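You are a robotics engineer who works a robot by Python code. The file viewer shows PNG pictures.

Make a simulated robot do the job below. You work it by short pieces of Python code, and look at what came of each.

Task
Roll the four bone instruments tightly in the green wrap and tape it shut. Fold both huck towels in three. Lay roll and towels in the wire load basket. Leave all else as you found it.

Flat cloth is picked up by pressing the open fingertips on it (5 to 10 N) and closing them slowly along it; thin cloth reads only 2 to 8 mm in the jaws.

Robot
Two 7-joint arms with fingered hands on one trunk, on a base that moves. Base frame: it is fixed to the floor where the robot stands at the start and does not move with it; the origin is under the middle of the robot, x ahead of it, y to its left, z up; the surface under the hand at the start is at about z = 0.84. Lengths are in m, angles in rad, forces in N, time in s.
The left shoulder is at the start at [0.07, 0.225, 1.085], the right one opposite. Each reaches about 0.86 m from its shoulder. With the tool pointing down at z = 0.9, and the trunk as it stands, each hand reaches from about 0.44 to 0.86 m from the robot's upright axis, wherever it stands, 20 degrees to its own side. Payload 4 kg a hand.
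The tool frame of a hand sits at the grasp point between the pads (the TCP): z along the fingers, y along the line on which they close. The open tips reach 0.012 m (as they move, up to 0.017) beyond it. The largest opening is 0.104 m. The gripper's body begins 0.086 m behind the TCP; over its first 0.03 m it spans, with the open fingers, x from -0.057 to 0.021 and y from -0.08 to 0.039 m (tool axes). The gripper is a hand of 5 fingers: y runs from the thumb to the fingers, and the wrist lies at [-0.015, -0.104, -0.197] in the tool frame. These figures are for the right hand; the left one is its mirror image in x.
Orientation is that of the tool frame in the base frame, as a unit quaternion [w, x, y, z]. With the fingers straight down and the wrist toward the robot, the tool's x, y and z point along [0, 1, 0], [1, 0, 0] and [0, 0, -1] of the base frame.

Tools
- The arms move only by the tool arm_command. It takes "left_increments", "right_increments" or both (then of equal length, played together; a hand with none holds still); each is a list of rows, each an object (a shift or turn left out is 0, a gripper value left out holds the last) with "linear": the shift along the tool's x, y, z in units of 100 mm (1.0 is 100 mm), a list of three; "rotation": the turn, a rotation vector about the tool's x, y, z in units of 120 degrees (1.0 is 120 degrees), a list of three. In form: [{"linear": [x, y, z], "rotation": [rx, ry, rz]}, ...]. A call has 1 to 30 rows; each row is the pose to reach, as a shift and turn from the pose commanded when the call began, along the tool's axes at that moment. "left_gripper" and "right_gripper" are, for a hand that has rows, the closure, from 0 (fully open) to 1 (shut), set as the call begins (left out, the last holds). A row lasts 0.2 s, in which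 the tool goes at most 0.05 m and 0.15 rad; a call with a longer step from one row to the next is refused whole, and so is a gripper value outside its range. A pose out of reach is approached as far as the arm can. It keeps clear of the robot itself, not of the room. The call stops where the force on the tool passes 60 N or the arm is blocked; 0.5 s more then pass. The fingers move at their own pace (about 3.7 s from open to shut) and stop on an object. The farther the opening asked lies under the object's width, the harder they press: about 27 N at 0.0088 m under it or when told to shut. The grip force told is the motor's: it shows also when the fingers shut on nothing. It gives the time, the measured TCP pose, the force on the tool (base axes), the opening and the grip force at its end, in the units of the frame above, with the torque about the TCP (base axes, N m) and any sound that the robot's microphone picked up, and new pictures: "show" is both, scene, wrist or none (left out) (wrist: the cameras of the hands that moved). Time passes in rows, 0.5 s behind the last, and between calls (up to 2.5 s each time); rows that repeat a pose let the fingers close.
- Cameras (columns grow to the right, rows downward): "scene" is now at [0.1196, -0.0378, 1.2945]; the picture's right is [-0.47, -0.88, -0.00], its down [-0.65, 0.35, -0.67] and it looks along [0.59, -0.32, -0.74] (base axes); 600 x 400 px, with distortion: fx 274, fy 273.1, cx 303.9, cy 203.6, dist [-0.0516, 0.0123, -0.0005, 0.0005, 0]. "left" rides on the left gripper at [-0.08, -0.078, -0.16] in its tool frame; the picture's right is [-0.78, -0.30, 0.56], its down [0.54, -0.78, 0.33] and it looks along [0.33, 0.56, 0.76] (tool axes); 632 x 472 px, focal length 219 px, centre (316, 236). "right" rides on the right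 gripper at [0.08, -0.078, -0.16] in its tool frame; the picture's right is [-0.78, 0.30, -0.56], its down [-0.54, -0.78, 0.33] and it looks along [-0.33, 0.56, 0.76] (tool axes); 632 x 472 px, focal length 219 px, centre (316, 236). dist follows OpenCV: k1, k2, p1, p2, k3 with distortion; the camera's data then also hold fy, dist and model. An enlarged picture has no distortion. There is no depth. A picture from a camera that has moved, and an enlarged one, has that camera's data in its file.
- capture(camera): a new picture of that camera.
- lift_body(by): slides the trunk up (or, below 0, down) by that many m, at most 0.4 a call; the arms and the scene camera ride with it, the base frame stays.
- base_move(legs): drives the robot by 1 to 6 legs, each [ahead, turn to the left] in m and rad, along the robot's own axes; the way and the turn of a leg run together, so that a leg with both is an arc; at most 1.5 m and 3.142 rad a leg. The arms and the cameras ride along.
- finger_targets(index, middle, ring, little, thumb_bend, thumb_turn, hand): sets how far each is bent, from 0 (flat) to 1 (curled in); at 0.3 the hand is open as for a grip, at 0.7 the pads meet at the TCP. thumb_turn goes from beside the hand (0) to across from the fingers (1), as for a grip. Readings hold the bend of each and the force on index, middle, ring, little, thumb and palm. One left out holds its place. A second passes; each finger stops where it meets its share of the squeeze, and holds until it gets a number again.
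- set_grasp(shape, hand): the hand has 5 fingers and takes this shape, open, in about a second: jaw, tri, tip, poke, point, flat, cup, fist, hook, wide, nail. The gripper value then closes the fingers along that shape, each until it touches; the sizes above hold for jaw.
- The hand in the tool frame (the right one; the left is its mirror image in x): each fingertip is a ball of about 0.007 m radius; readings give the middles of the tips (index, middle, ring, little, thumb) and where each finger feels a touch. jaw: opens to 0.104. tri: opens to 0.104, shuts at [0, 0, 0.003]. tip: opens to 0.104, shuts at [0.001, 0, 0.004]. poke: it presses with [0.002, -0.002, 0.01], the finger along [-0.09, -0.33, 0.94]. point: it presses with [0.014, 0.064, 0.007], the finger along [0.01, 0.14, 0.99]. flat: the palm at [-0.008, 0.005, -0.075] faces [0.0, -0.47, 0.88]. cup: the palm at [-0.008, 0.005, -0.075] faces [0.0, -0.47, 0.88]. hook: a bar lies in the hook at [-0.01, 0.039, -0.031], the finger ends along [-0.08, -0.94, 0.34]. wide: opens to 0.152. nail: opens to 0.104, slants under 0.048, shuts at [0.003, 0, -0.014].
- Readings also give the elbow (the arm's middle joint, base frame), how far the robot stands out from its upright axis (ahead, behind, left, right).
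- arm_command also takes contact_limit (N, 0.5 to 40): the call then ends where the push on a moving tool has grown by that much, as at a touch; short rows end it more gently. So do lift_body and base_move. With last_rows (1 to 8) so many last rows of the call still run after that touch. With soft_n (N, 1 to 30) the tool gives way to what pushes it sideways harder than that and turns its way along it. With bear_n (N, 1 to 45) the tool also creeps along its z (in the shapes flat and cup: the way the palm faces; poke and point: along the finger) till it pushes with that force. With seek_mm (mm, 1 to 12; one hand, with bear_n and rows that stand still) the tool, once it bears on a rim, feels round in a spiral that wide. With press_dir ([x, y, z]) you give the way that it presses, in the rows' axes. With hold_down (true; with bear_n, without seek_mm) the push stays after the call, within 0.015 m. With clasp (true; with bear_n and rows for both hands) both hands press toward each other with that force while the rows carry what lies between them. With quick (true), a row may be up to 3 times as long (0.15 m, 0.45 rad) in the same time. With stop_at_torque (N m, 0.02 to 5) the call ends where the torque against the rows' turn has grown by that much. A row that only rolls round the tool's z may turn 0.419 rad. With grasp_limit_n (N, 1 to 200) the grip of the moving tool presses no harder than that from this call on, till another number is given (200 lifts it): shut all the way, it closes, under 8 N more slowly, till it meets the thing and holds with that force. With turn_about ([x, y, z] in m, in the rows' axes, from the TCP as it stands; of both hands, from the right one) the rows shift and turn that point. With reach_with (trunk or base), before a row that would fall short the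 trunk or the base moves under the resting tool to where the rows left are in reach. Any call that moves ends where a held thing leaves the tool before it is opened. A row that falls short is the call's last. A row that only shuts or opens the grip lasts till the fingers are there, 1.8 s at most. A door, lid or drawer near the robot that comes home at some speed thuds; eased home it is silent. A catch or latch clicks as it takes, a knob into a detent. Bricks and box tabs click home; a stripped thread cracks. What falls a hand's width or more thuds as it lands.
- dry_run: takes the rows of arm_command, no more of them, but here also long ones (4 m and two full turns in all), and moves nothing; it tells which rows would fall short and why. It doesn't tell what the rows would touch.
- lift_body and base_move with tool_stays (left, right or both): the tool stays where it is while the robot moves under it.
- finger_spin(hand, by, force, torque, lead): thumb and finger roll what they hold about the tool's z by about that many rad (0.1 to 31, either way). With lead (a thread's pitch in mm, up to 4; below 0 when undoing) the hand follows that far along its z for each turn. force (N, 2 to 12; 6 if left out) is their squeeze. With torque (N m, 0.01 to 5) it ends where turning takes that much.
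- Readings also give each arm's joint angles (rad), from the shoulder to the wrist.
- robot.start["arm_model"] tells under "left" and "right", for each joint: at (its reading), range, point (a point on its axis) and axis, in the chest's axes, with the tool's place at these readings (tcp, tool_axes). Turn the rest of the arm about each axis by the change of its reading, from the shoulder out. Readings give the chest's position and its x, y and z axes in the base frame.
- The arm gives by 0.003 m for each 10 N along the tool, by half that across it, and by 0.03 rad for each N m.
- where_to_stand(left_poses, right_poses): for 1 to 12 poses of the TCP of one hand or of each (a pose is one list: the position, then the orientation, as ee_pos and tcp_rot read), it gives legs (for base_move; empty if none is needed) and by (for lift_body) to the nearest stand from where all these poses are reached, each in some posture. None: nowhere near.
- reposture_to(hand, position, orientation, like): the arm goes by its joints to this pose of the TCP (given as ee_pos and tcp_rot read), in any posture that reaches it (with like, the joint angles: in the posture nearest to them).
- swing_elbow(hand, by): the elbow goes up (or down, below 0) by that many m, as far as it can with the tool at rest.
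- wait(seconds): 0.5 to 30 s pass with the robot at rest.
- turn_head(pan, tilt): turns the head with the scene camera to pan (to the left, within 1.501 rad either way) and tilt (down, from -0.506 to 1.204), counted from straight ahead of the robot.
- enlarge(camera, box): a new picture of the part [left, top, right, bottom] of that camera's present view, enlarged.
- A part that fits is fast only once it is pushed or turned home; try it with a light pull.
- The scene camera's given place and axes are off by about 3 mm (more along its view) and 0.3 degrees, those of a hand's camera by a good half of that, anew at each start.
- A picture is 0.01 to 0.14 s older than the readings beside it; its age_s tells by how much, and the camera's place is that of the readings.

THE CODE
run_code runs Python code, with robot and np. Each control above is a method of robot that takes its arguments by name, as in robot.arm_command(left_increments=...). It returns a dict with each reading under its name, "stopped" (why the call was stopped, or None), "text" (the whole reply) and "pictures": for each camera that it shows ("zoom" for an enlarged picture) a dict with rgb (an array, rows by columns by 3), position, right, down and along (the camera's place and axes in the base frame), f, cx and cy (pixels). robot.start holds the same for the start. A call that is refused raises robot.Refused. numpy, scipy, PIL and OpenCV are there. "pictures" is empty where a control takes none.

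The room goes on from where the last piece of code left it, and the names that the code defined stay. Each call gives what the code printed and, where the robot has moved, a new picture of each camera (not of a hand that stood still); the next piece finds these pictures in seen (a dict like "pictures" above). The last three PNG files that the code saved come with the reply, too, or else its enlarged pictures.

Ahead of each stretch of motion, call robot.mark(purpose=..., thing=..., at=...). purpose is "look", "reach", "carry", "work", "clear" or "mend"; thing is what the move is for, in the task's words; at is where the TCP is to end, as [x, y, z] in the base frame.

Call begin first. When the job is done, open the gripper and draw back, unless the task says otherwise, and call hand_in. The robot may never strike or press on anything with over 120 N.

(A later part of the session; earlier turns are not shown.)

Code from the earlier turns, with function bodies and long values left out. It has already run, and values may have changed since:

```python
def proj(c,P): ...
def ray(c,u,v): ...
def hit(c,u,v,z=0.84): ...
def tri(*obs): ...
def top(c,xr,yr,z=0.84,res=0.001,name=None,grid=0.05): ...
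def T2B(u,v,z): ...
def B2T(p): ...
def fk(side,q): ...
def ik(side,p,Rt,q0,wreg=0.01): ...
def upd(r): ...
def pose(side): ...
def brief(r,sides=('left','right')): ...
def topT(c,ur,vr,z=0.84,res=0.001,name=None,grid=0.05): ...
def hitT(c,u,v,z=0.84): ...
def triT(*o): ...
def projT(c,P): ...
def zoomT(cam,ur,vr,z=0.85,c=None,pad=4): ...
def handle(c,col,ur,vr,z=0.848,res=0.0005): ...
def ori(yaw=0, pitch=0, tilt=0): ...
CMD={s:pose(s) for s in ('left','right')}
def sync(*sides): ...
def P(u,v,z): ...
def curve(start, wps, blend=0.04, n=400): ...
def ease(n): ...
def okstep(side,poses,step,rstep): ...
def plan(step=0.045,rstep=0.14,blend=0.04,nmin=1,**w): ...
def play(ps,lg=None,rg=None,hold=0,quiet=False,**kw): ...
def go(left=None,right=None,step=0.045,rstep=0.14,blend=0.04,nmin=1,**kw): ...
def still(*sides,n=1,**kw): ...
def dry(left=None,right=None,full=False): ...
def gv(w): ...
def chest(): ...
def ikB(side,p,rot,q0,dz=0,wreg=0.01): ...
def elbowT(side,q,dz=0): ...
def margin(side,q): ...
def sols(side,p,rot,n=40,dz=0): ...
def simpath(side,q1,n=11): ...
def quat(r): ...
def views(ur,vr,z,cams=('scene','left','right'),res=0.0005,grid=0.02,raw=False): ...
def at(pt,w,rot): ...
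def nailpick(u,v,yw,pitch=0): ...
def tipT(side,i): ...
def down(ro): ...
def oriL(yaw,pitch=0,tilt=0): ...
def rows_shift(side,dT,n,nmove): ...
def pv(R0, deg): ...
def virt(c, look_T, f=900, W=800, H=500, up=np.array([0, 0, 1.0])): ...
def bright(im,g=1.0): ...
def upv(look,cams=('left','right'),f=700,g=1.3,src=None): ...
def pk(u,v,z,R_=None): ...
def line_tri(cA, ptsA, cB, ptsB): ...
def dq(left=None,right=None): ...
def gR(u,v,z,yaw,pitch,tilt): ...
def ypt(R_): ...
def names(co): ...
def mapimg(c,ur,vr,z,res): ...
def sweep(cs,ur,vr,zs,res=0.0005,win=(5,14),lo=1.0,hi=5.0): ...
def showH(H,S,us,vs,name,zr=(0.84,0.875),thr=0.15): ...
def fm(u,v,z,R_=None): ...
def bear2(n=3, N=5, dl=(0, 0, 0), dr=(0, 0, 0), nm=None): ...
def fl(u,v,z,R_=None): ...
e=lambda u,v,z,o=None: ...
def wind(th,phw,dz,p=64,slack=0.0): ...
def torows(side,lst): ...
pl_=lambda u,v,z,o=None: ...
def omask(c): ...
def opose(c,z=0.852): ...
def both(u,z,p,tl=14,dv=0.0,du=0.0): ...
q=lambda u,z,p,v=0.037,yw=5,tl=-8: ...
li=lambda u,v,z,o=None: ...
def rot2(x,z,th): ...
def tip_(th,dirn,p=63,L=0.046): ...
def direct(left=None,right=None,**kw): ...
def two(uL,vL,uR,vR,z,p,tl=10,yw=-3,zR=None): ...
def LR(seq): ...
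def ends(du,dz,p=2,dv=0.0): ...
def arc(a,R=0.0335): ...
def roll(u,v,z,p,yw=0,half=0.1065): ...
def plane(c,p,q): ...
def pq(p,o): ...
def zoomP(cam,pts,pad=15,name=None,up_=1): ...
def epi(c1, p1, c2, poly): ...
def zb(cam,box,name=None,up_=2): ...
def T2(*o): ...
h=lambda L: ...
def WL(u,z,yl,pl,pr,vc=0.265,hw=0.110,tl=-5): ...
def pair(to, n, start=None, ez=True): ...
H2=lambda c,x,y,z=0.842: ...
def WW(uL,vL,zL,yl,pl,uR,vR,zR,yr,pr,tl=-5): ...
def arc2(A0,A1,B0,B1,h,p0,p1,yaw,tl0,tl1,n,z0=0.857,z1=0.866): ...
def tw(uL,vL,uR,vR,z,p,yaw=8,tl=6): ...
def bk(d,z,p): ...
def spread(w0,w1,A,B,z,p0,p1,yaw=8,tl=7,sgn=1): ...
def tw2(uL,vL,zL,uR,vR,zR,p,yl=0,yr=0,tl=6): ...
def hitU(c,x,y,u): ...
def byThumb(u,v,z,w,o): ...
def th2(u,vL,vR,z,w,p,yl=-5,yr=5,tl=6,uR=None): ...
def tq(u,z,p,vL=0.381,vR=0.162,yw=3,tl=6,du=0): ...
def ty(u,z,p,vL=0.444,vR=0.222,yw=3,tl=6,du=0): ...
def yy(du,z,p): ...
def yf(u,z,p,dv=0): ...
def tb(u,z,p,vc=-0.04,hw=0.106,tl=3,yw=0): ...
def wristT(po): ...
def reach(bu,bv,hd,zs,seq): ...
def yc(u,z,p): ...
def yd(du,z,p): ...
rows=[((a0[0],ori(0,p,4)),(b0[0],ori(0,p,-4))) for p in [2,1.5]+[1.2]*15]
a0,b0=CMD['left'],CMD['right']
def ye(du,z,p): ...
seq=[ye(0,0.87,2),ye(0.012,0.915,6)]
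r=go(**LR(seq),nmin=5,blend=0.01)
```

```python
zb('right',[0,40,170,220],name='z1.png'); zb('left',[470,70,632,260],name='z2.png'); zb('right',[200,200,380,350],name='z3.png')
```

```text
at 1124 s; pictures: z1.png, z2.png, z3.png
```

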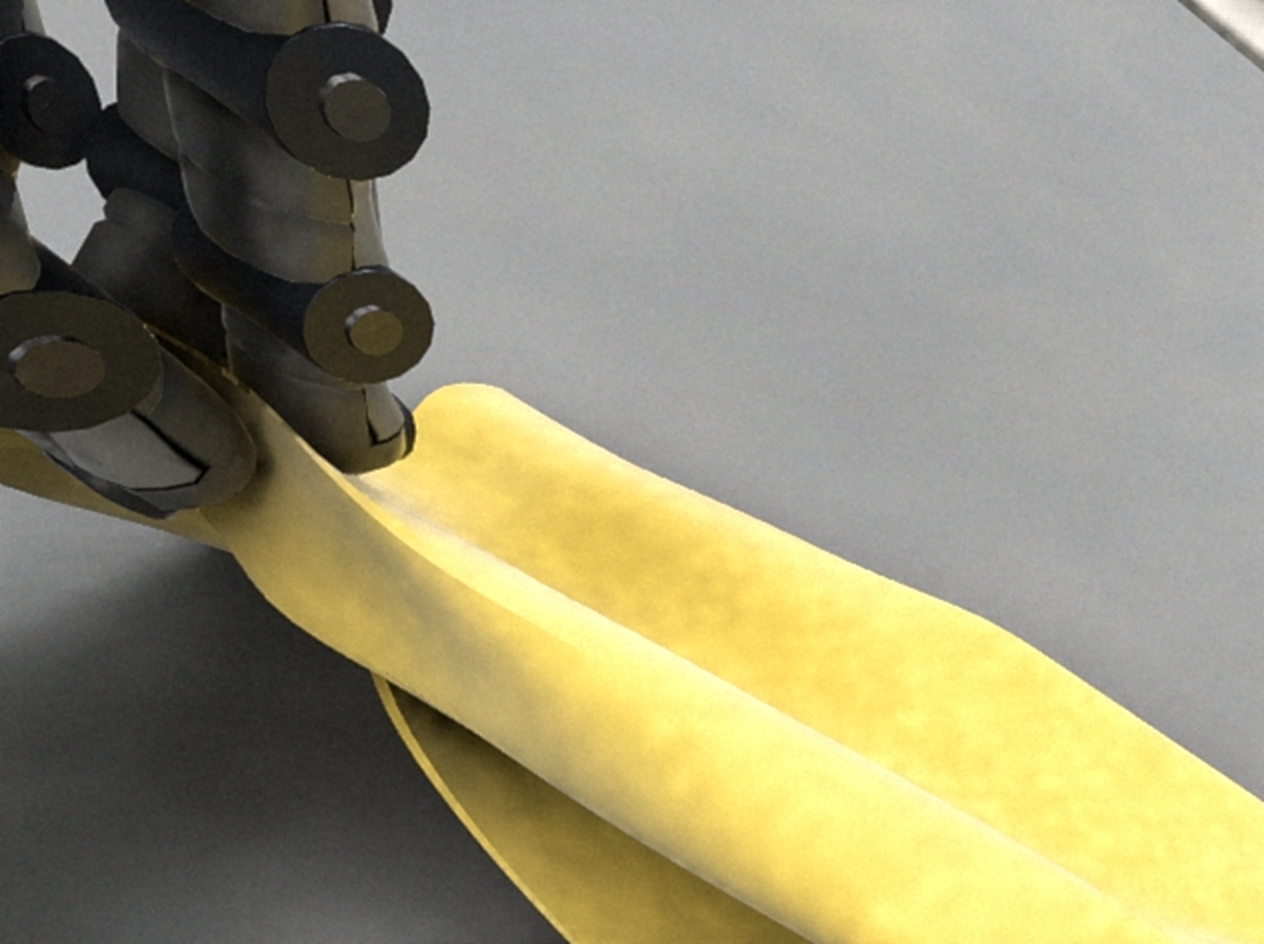

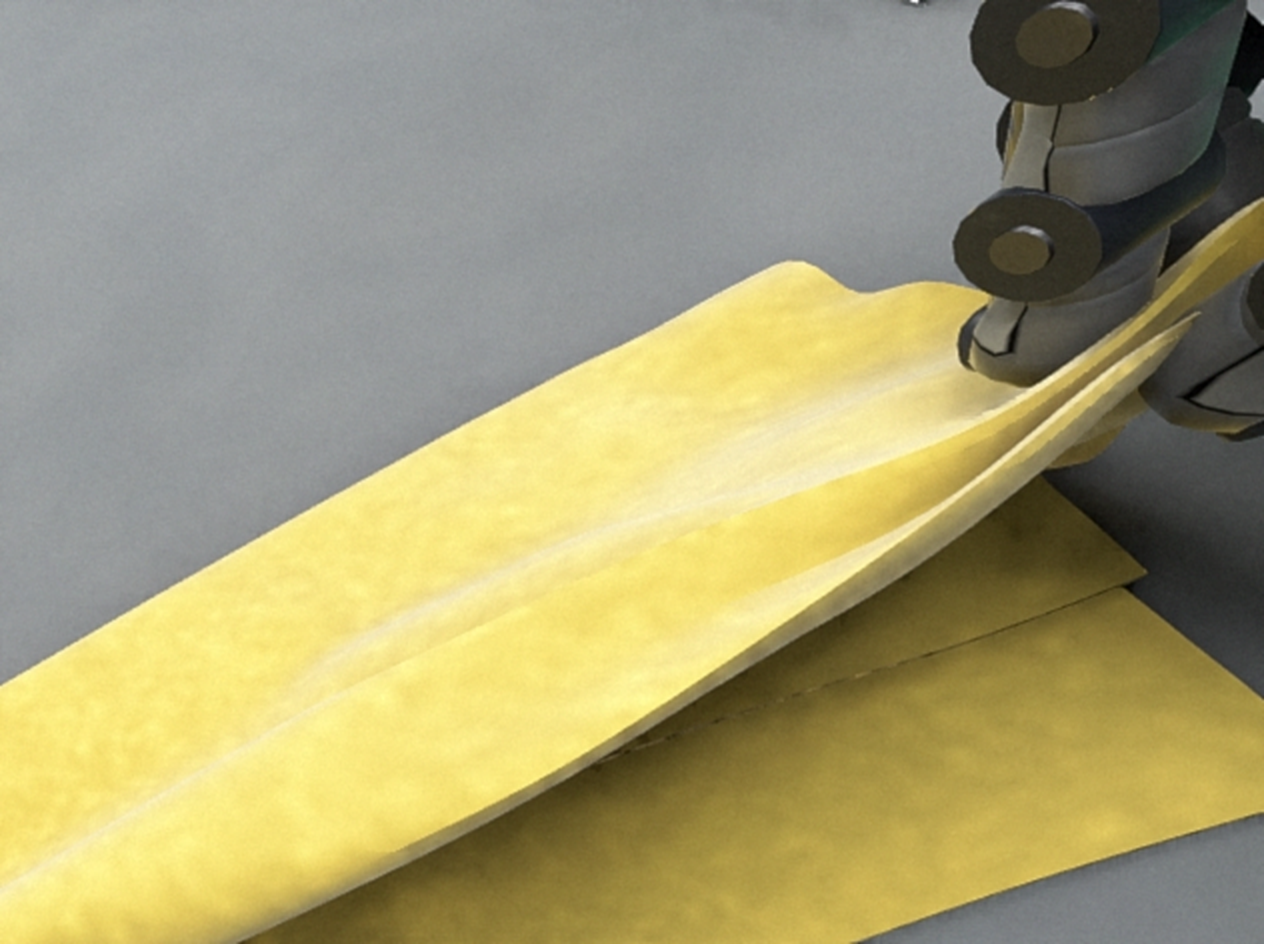

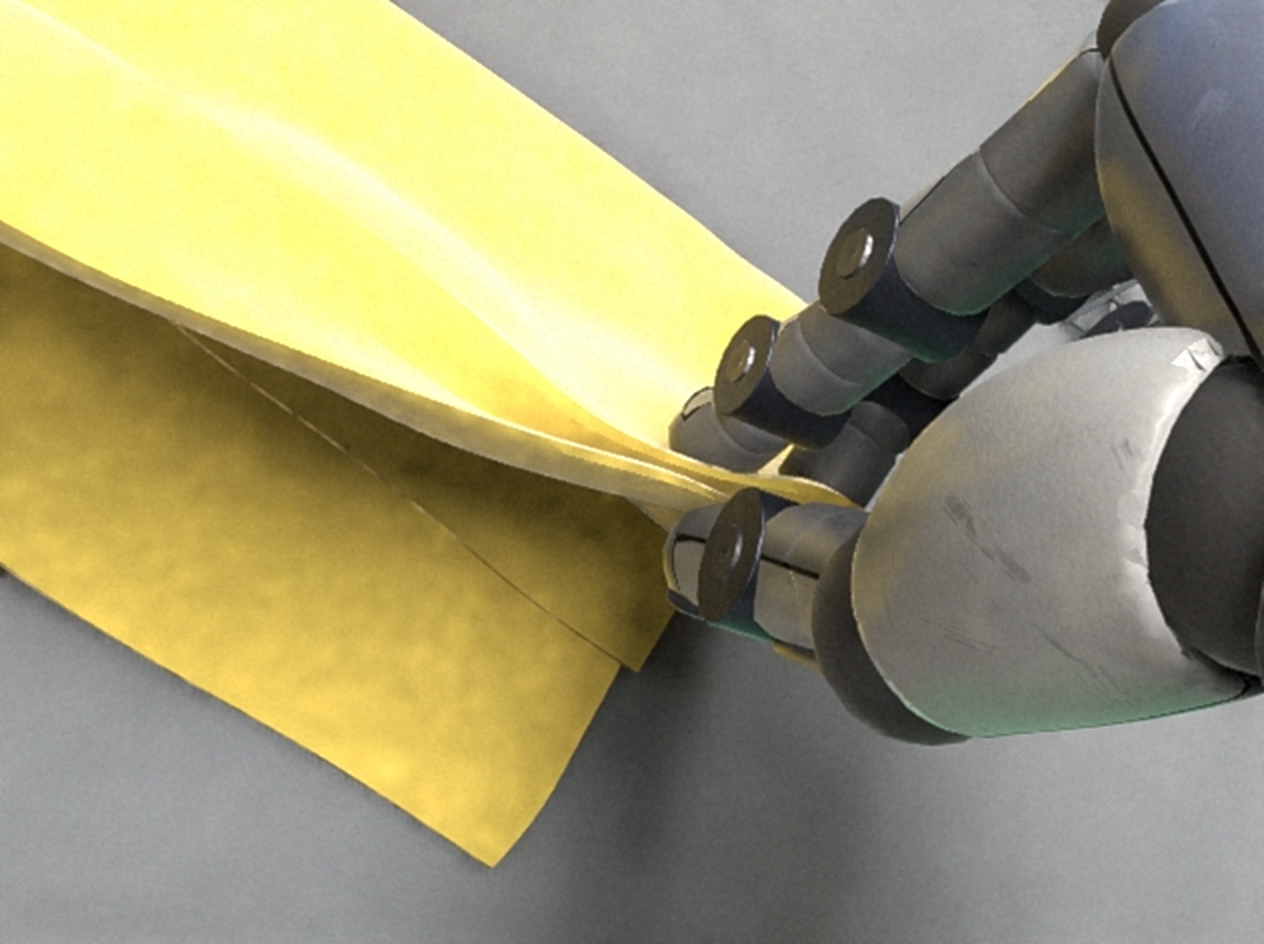

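```python
robot.mark(purpose='mend',thing='yellow huck towel, left grip on the fold alone',at=list(P(0.572,0.445,0.89)))
L=lambda u,z,p,v=0.445:(P(u,v,z),ori(0,p,4))
r=go(left=[L(0.578,0.866,8)],nmin=4)
r=go(left=[L(0.572,0.866,8),L(0.560,0.872,8),L(0.556,0.895,6)],lg=gv(0.03),nmin=8,blend=0.01)
views((0.48,0.72),(0.16,0.52),0.85,cams=('scene','left','right'),raw=True)
```

```text
t 1125.0 stopped None
  left T [0.578  0.4441 0.865 ] F [-2.1, -2.9, 5.2] w 0.0 g 22.5 ff [0.0, 0.0, 0.1, 0.1, 0.0, 0.1] q [0.089, 1.033, -0.62, 2.241, 0.222, -1.04, 1.082]
t 1126.9 stopped None
  left T [0.5563 0.4465 0.8954] F [-1.8, 1.1, 1.0] w 0.032 g 0.0 ff [0.0, 0.0, 0.1, 0.0, 0.0, 0.0] q [0.08, 1.101, -0.578, 2.363, 0.284, -1.141, 1.103]
at 1127 s; pictures: scene, left, v_scene.png, v_left.png, v_right.png
```

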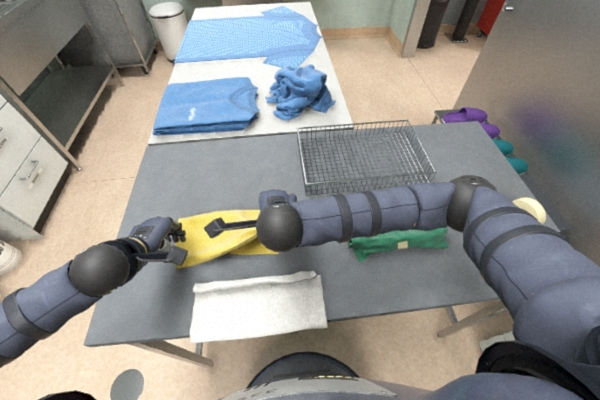

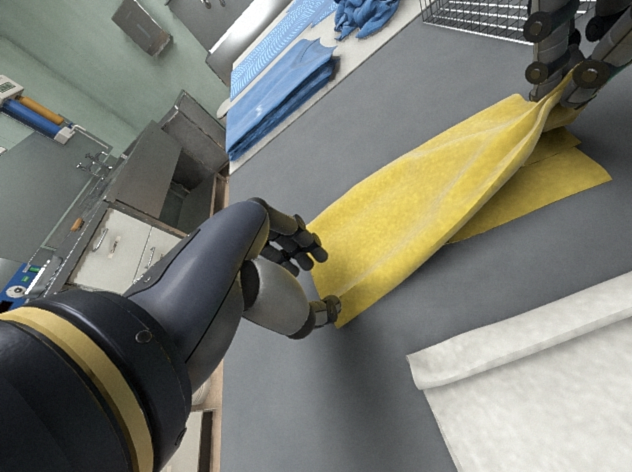

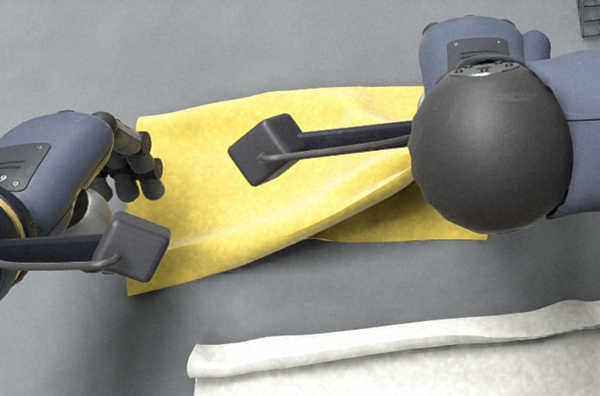

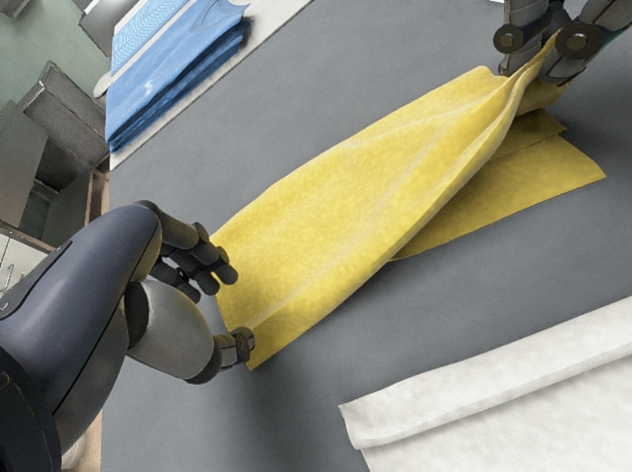

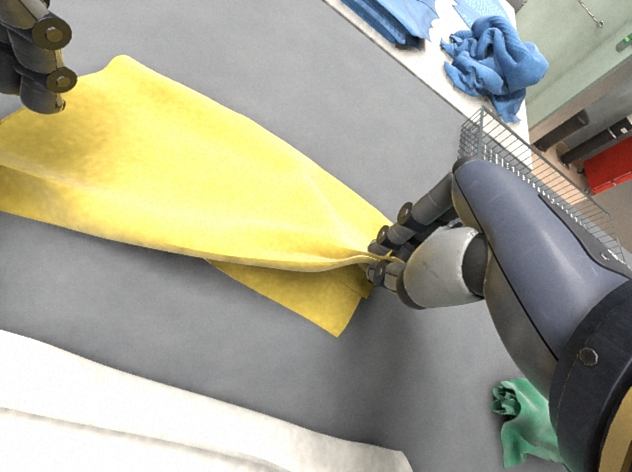

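```python
views((0.46,0.70),(0.18,0.54),0.845,cams=('scene','left'),res=0.0004)
zb('left',[280,200,480,350],name='z1.png')
```

```text
at 1127 s; pictures: v_scene.png, v_left.png, z1.png
```

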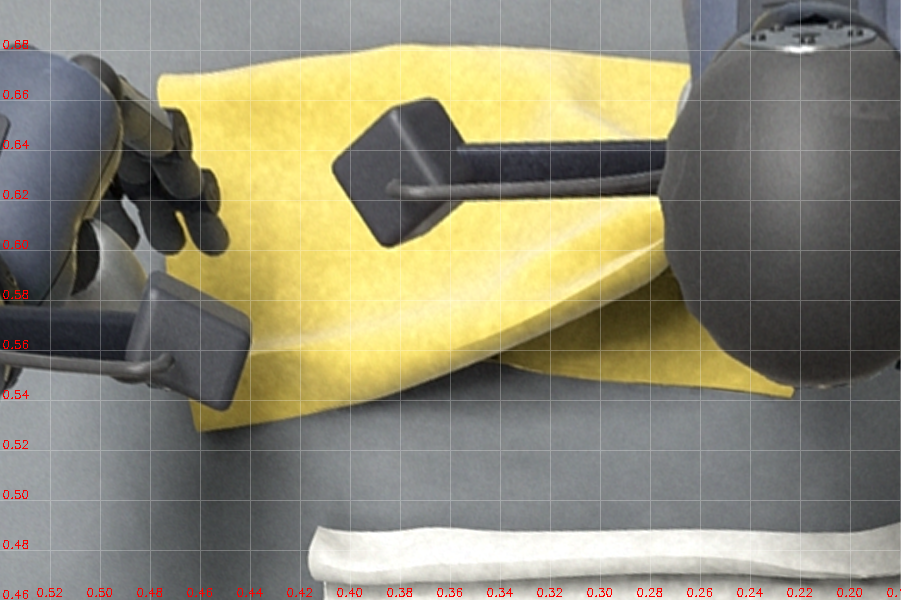

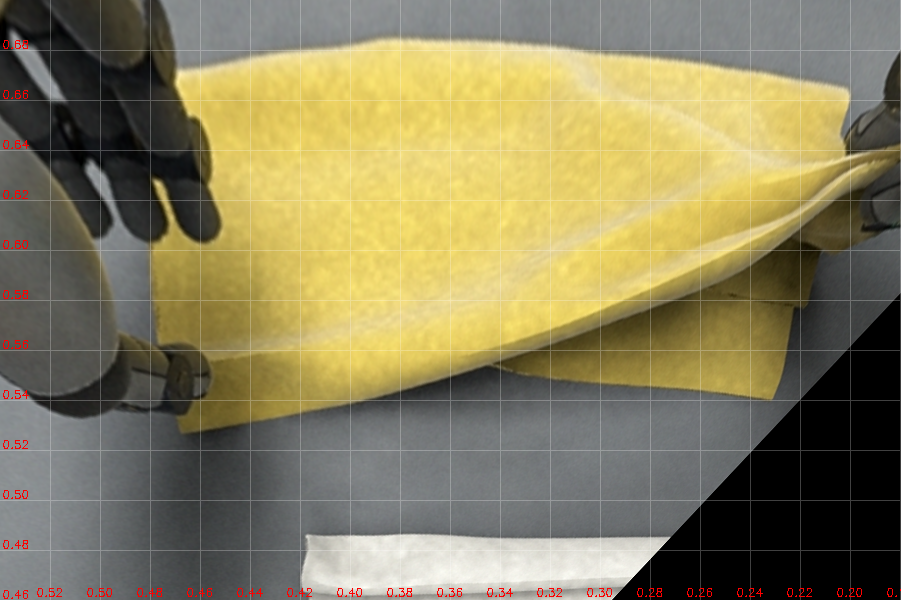

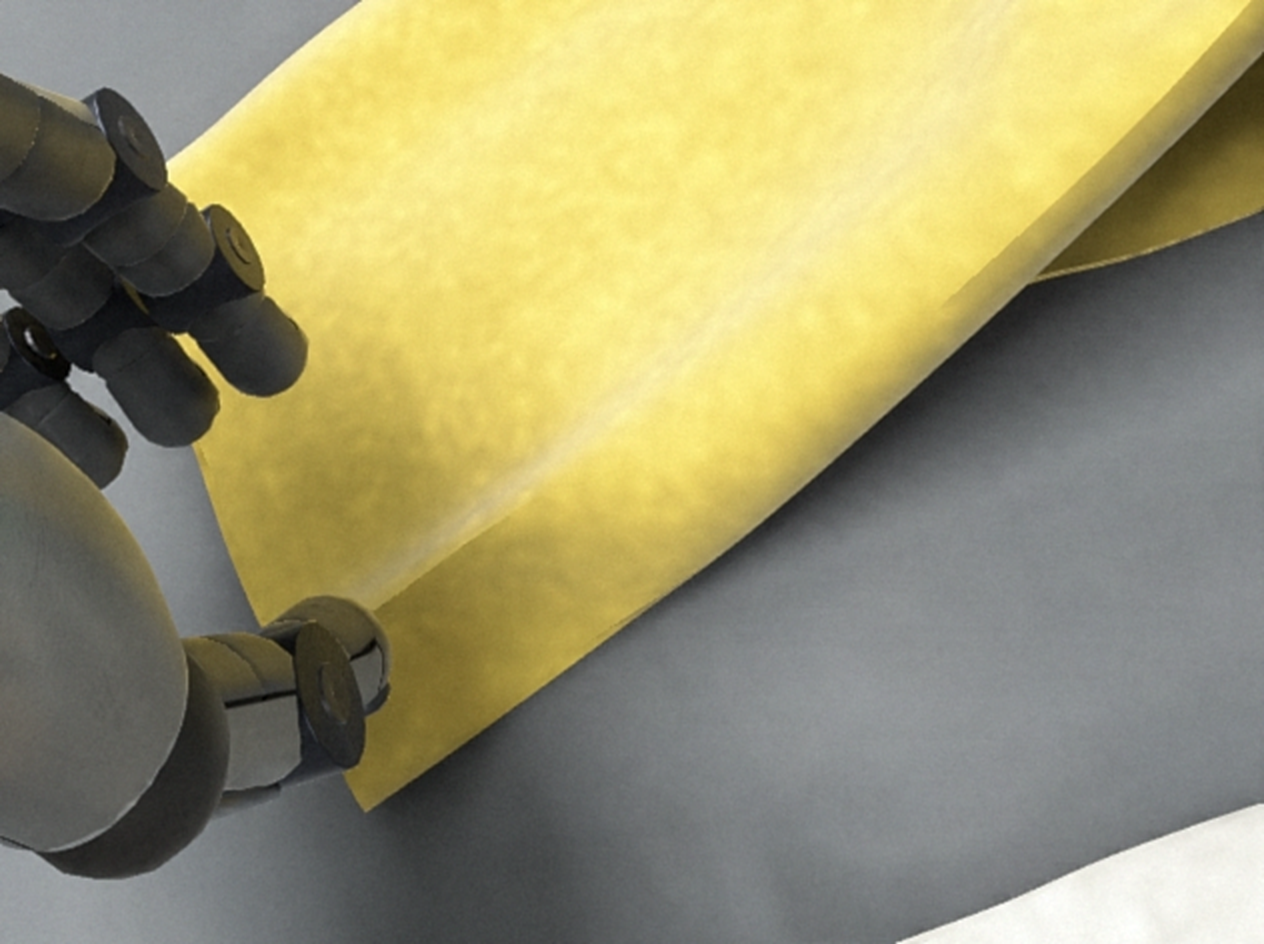

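```python
robot.mark(purpose='mend',thing='yellow huck towel, left grip on the fold alone',at=list(P(0.539,0.437,0.853)))
L=lambda u,z,p,v=0.437,y=5:(P(u,v,z),ori(y,p,4))
r=go(left=[L(0.539,0.878,2),L(0.538,0.857,0.5)],lg=gv(0.022),nmin=6,blend=0.008)
r=still('left',n=4,bear_n=6); sync('left')
print([np.round(tipT('left',i),4) for i in (0,1,4)])
r=still('left',n=9,lg=1,bear_n=5,grasp_limit_n=7); sync('left')
r=still('left',n=2,lg=1,grasp_limit_n=22)
r=go(left=[L(0.54,0.868,2),L(0.58,0.925,6,v=0.443,y=0)],nmin=6,blend=0.01)
views((0.48,0.72),(0.16,0.52),0.87,cams=('scene','left','right'),raw=True)
```

```text
t 1128.5 stopped None
  left T [0.5377 0.4362 0.857 ] F [-2.4, -0.2, 2.0] w 0.0212 g 0.2 ff [0.1, 0.1, 0.1, 0.0, 0.0, 0.1] q [0.077, 1.012, -0.644, 2.318, 0.251, -1.232, 1.15]
t 1129.8 stopped None
  left T [0.5383 0.4366 0.8541] F [-2.2, -0.5, 4.2] w 0.022 g 0.0 ff [0.0, 0.0, 0.0, 0.0, 0.1, 0.0] q [0.072, 1.009, -0.646, 2.309, 0.244, -1.222, 1.15]
[array([0.5568, 0.4322, 0.8507]), array([0.5548, 0.4487, 0.8505]), array([0.5196, 0.4347, 0.851 ])]
t 1132.9 stopped None
  left T [0.5376 0.4363 0.8536] F [-2.3, -1.2, 5.1] w 0.0 g 7.5 ff [0.0, 0.1, 0.0, 0.0, 0.0, 0.0] q [0.07, 1.009, -0.648, 2.309, 0.241, -1.222, 1.15]
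t 1133.7 stopped None
  left T [0.5375 0.4362 0.8537] F [-2.0, -0.4, 4.9] w 0.0 g 21.9 ff [0.1, 0.1, 0.0, 0.0, 0.1, 0.0] q [0.07, 1.009, -0.648, 2.309, 0.241, -1.22, 1.152]
t 1135.4 stopped None
  left T [0.5804 0.4443 0.923 ] F [-2.1, 0.4, 0.4] w 0.0 g 2.8 ff [0.0, 0.1, 0.0, 0.0, 0.1, 0.0] q [0.211, 1.073, -0.56, 2.337, 0.428, -1.208, 1.035]
at 1135 s; pictures: scene, left, v_scene.png, v_left.png, v_right.png
```

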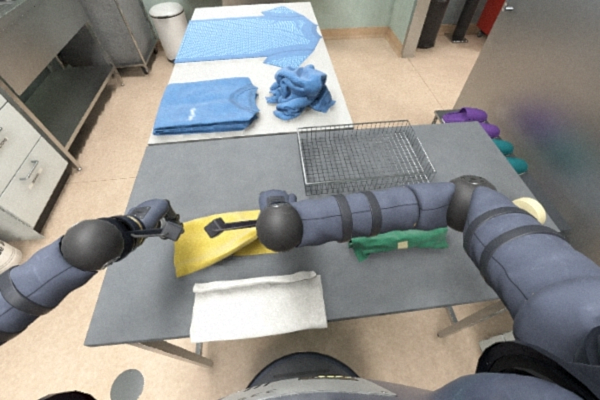

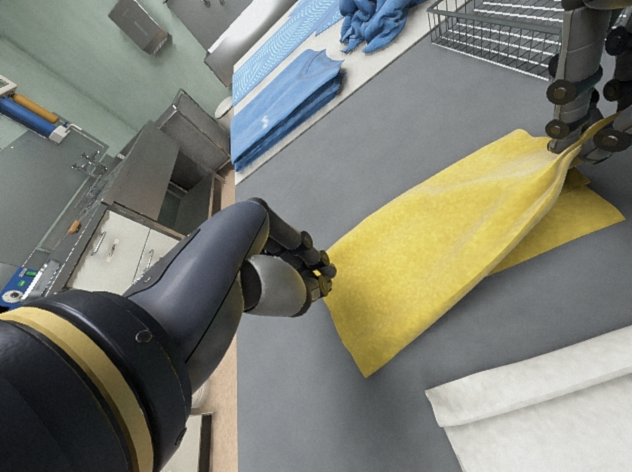

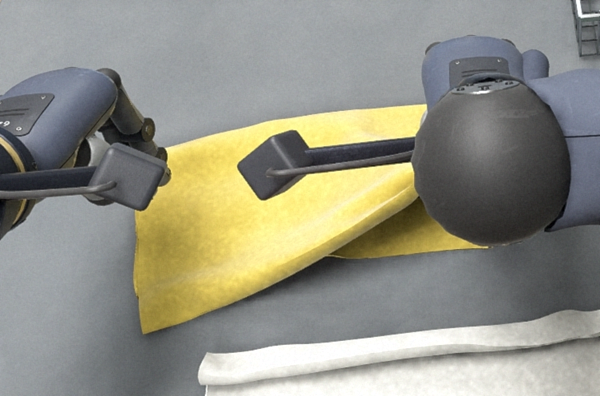

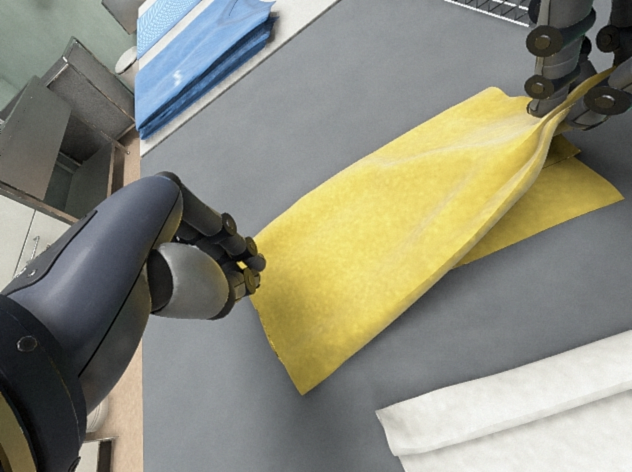

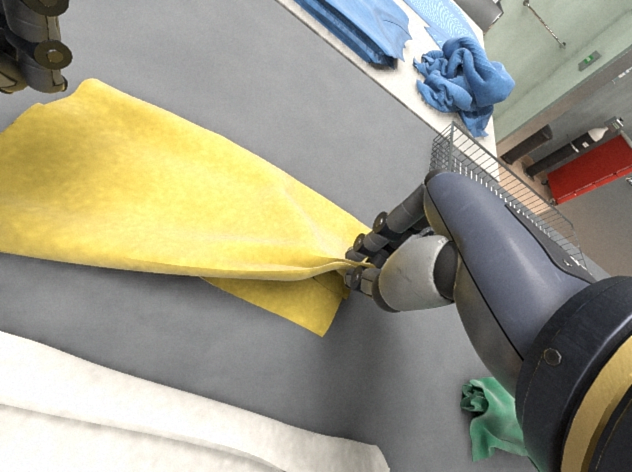

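```python
views((0.46,0.70),(0.18,0.54),0.843,cams=('scene','left'),res=0.0004)
zb('left',[300,230,520,395],name='z1.png')
```

```text
at 1135 s; pictures: v_scene.png, v_left.png, z1.png
```

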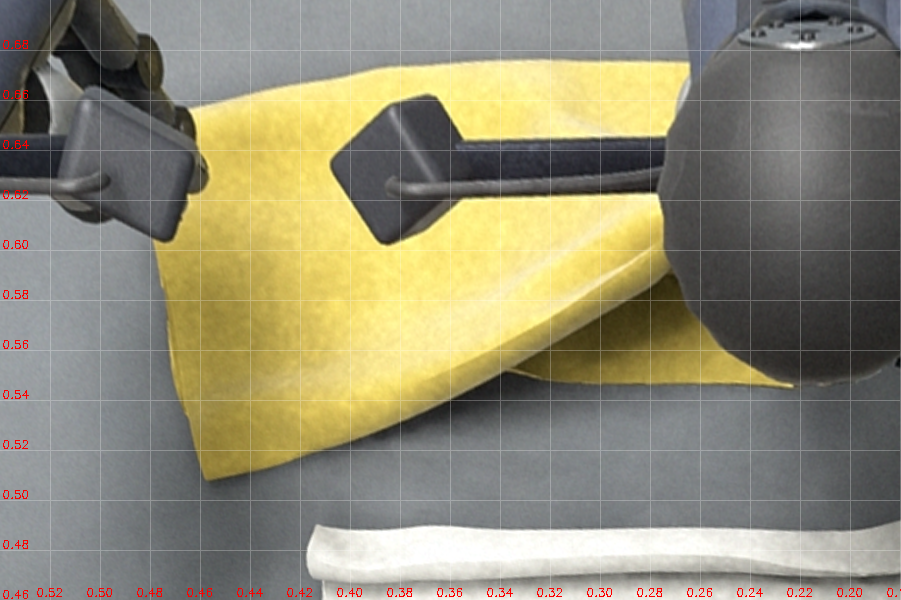

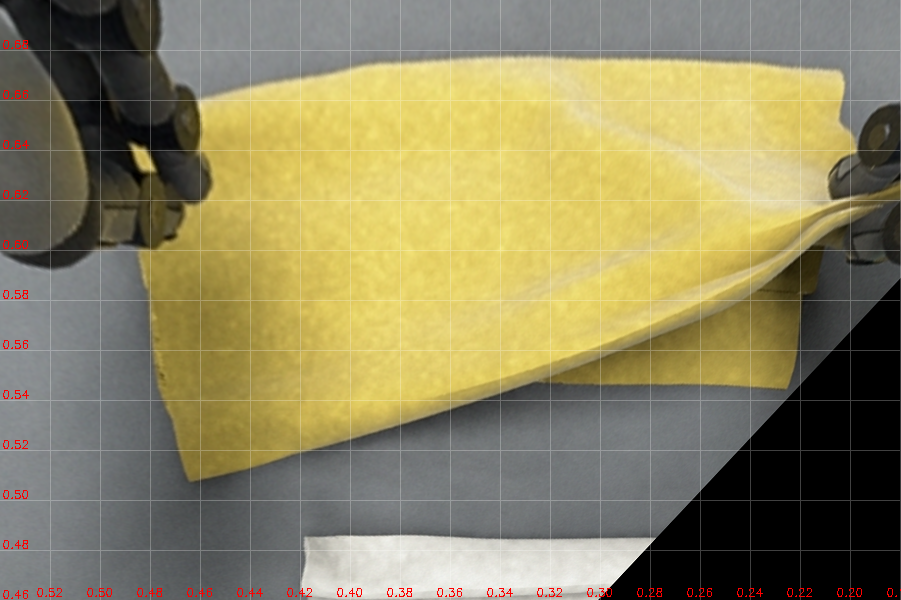

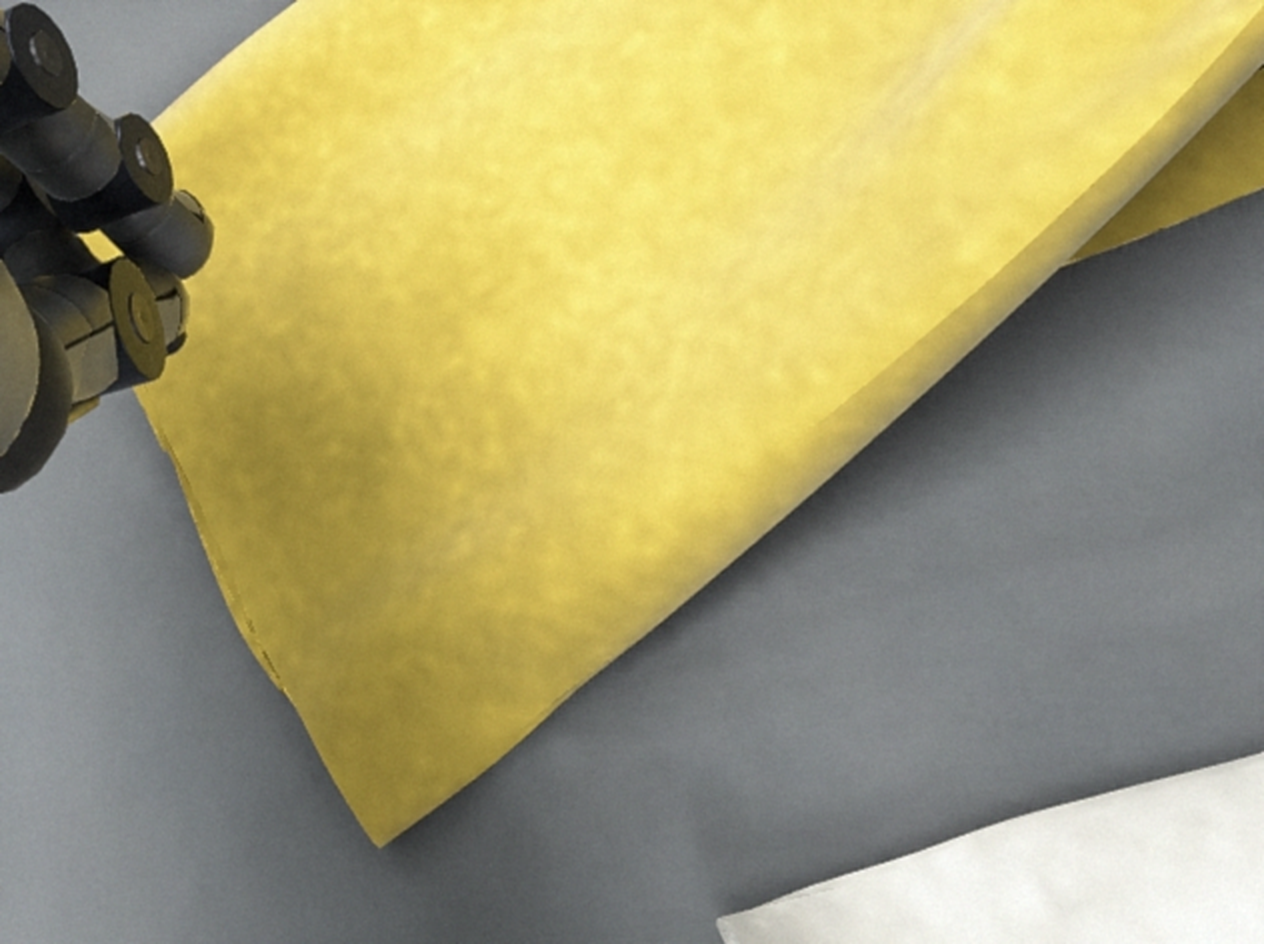

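```python
robot.mark(purpose='mend',thing='yellow huck towel, left grip on the fold alone',at=list(P(0.528,0.432,0.853)))
L=lambda u,z,p,v=0.432,y=13:(P(u,v,z),ori(y,p,4))
r=go(left=[L(0.530,0.880,3),L(0.528,0.856,2.2)],lg=gv(0.028),nmin=7,blend=0.012)
r=still('left',n=6,bear_n=8); sync('left')
print([np.round(tipT('left',i),4) for i in (0,1,4)], r['left_touch'] if 'left_touch' in r else None)
zb('left',[250,200,410,340],name='z1.png'); zb('right',[0,60,160,240],name='z2.png')
```

```text
t 1137.3 stopped None
  left T [0.5283 0.432  0.856 ] F [-0.7, -1.3, -0.1] w 0.0264 g 0.1 ff [0.0, 0.0, 0.0, 0.1, 0.1, 0.1] q [0.04, 0.946, -0.665, 2.356, 0.098, -1.361, 1.278]
t 1138.6 stopped None
  left T [0.5291 0.4312 0.8535] F [0.6, -0.3, 7.1] w 0.0268 g 0.1 ff [0.0, 0.0, 0.0, 0.0, 0.1, 0.0] q [0.037, 0.935, -0.663, 2.347, 0.091, -1.36, 1.283]
[array([0.5511, 0.4299, 0.8507]), array([0.5467, 0.4445, 0.8496]), array([0.5081, 0.426 , 0.85  ])] None
at 1139 s; pictures: scene, left, z1.png, z2.png
```

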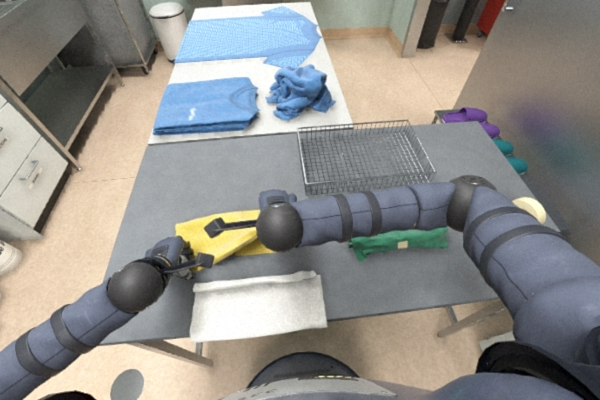

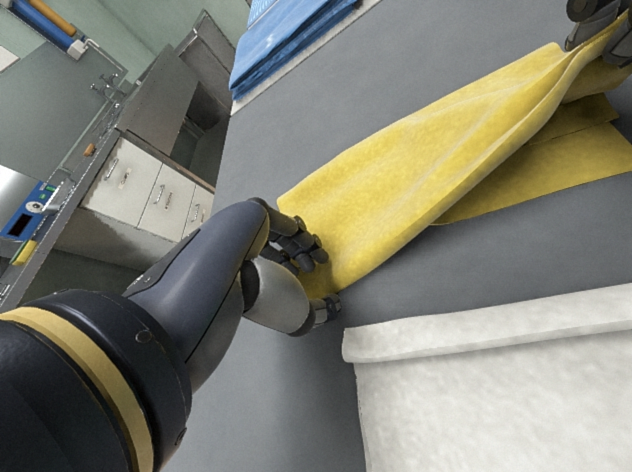

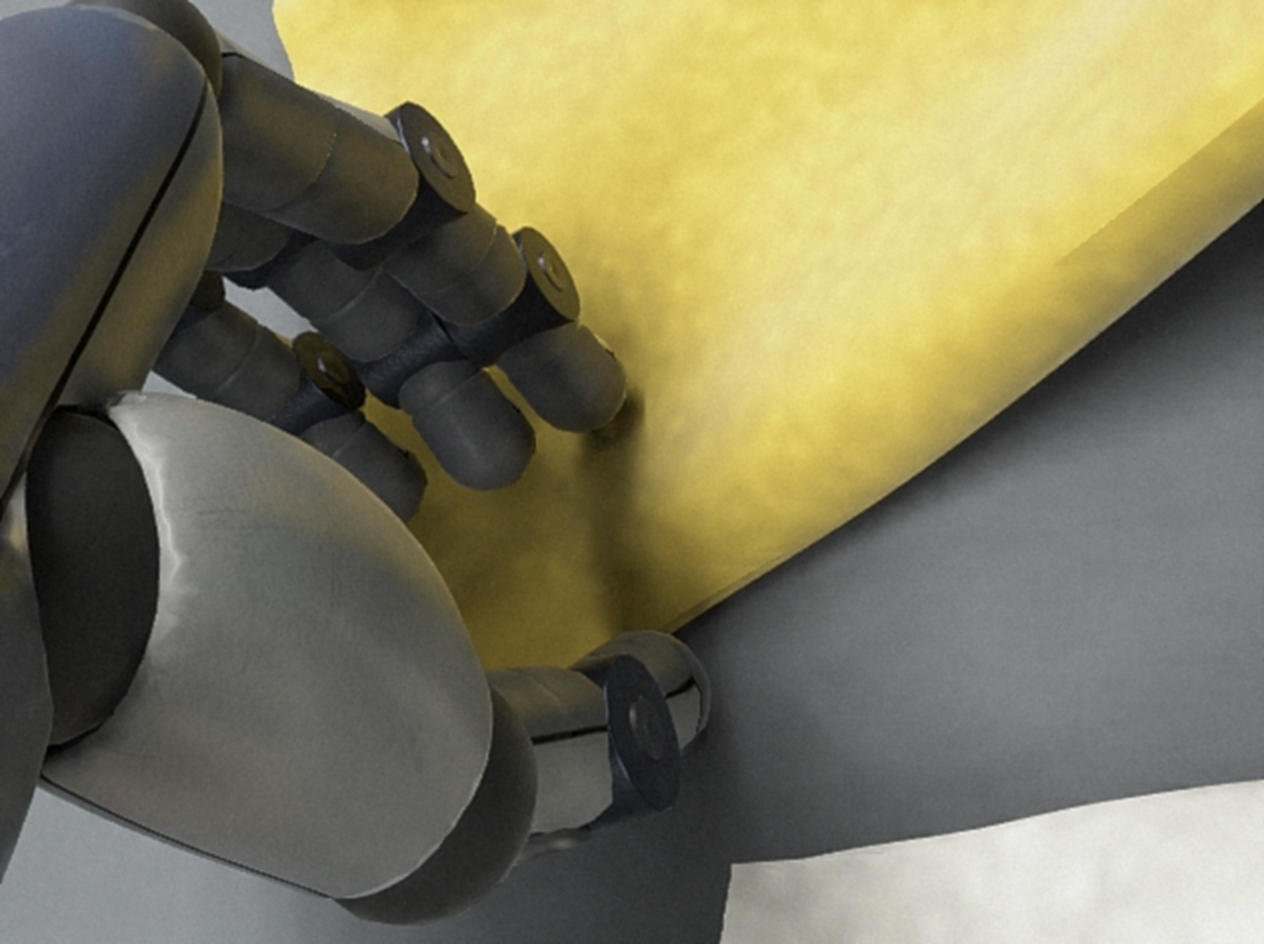

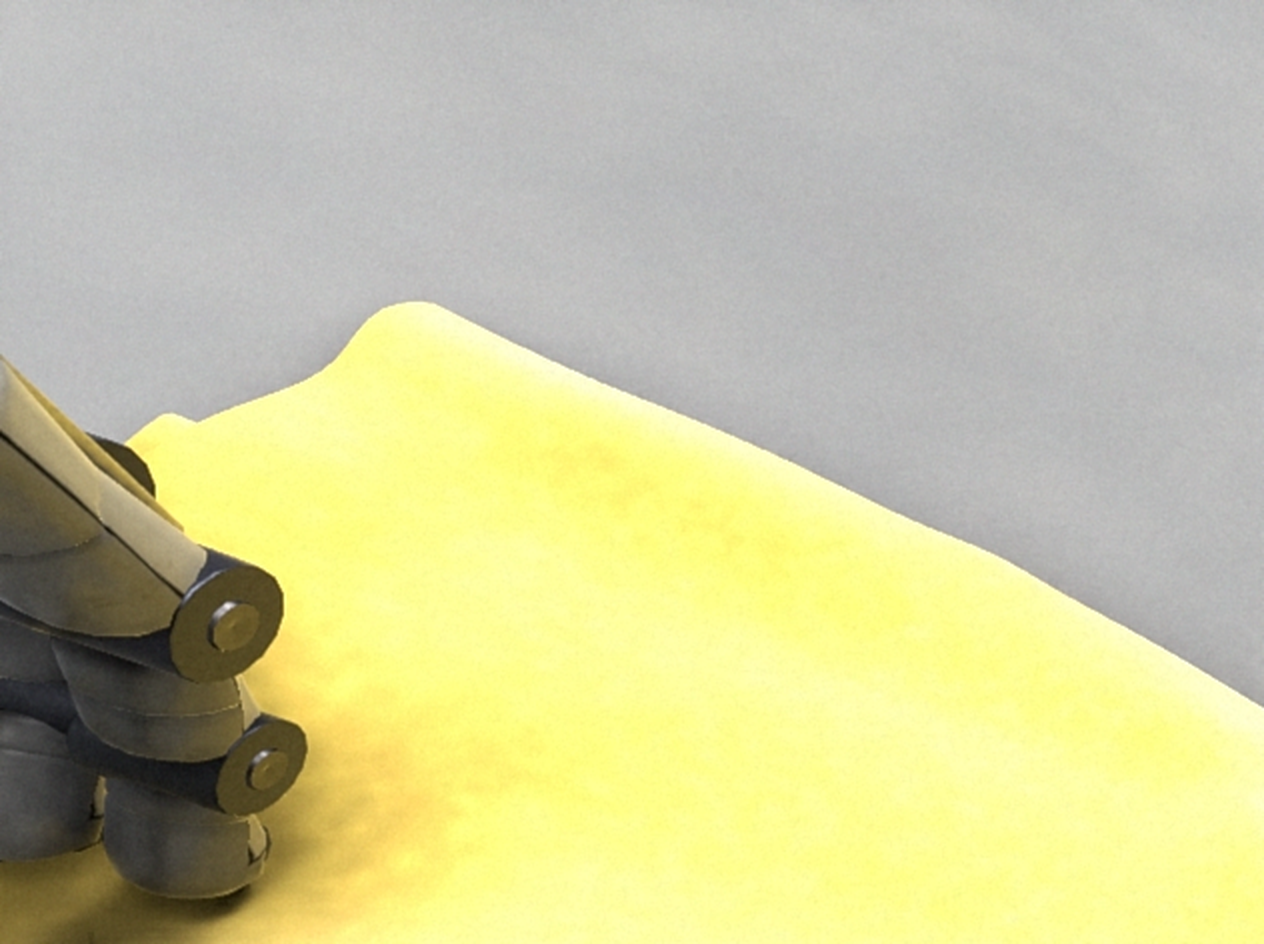

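```python
robot.mark(purpose='mend',thing='yellow huck towel, left grip on the fold alone',at=list(P(0.528,0.432,0.853)))
p0=CMD['left'][0]
r=play({'left':[(p0,ori(13,p,4)) for p in (3.2,4.0,4.0,4.0)]},bear_n=8); sync('left')
print([np.round(tipT('left',i),4) for i in (0,1,4)])
if r['left_finger forces'][4]>1.5:
    r=still('left',n=10,lg=1,bear_n=7,grasp_limit_n=7); sync('left')
    print([np.round(tipT('left',i),4) for i in (0,1,4)])
zb('left',[250,200,410,340],name='z1.png')
```

```text
t 1139.8 stopped None
  left T [0.528  0.4306 0.8537] F [-1.0, 0.9, 8.3] w 0.0272 g 0.0 ff [0.0, 0.0, 0.1, 0.0, 3.8, 0.0] q [0.017, 0.937, -0.67, 2.356, 0.044, -1.346, 1.293]
[array([0.55  , 0.4292, 0.8515]), array([0.546 , 0.446 , 0.8508]), array([0.5071, 0.4255, 0.8496])]
t 1143.7 stopped None
  left T [0.5285 0.4306 0.8539] F [-1.3, -2.3, 8.4] w 0.0 g 7.3 ff [0.0, 0.0, 0.0, 0.1, 0.0, 0.1] q [0.019, 0.935, -0.67, 2.354, 0.045, -1.349, 1.29]
[array([0.5312, 0.4251, 0.8505]), array([0.5313, 0.4421, 0.85  ]), array([0.5234, 0.4297, 0.8499])]
at 1144 s; pictures: scene, left, z1.png
```

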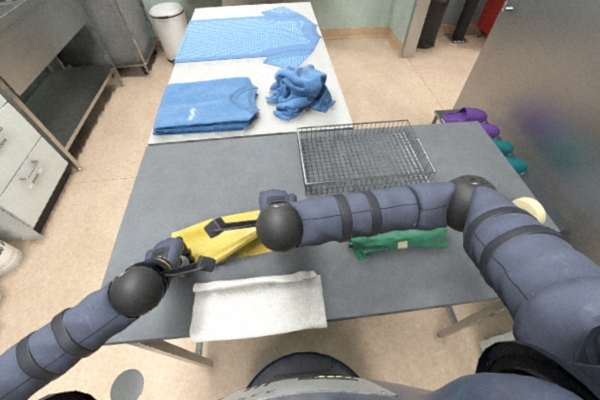

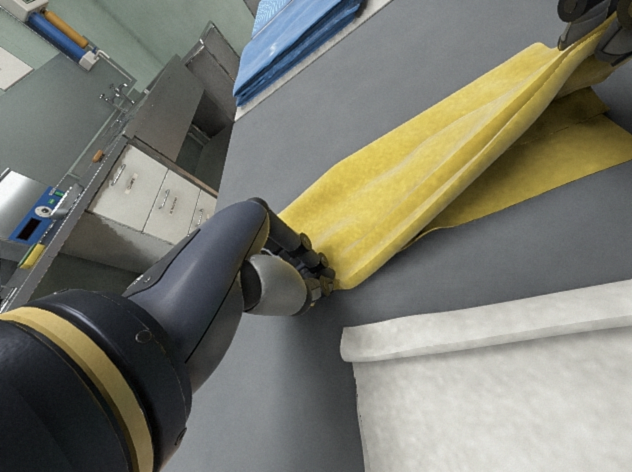

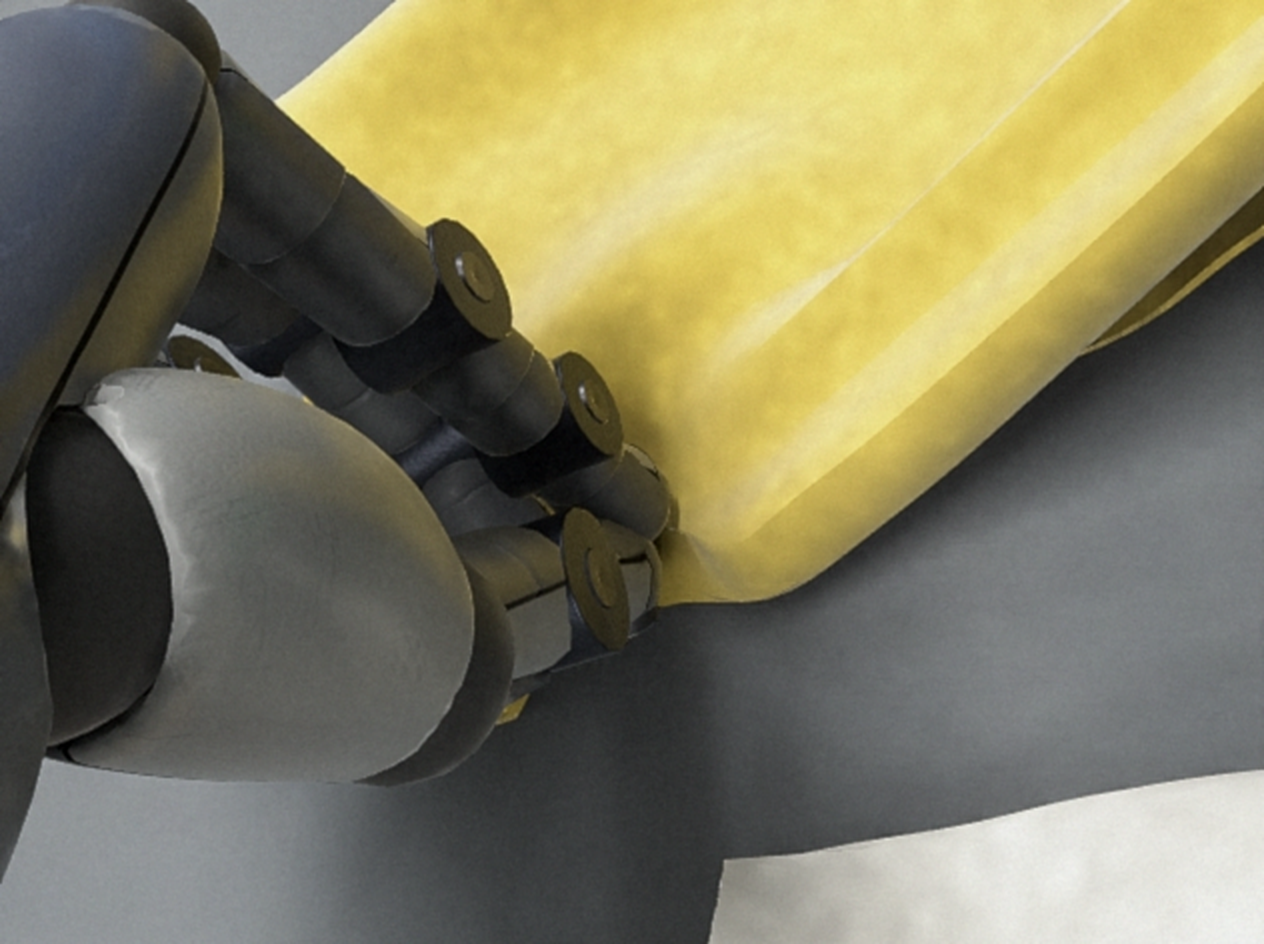

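```python
robot.mark(purpose='carry',thing='yellow huck towel',at=list(P(0.57,0.443,0.925)))
r=still('left',n=2,lg=1,grasp_limit_n=22)
L=lambda u,z,p,v=0.432,y=13:(P(u,v,z),ori(y,p,4))
r=go(left=[L(0.53,0.868,4),L(0.568,0.92,6,v=0.441,y=2)],nmin=6,blend=0.01)
views((0.48,0.72),(0.16,0.52),0.87,cams=('scene','left','right'),raw=True)
```

```text
t 1144.2 stopped None
  left T [0.5285 0.4309 0.8538] F [-1.0, -2.3, 8.0] w 0.0 g 22.0 ff [0.0, 0.0, 0.0, 0.0, 0.0, 0.0] q [0.019, 0.935, -0.67, 2.354, 0.045, -1.349, 1.29]
t 1146.0 stopped None
  left T [0.5676 0.4411 0.9165] F [-2.1, -0.5, 0.9] w 0.0 g 3.0 ff [0.1, 0.0, 0.0, 0.0, 0.1, 0.0] q [0.173, 1.063, -0.572, 2.374, 0.358, -1.244, 1.086]
at 1146 s; pictures: scene, left, v_scene.png, v_left.png, v_right.png
```

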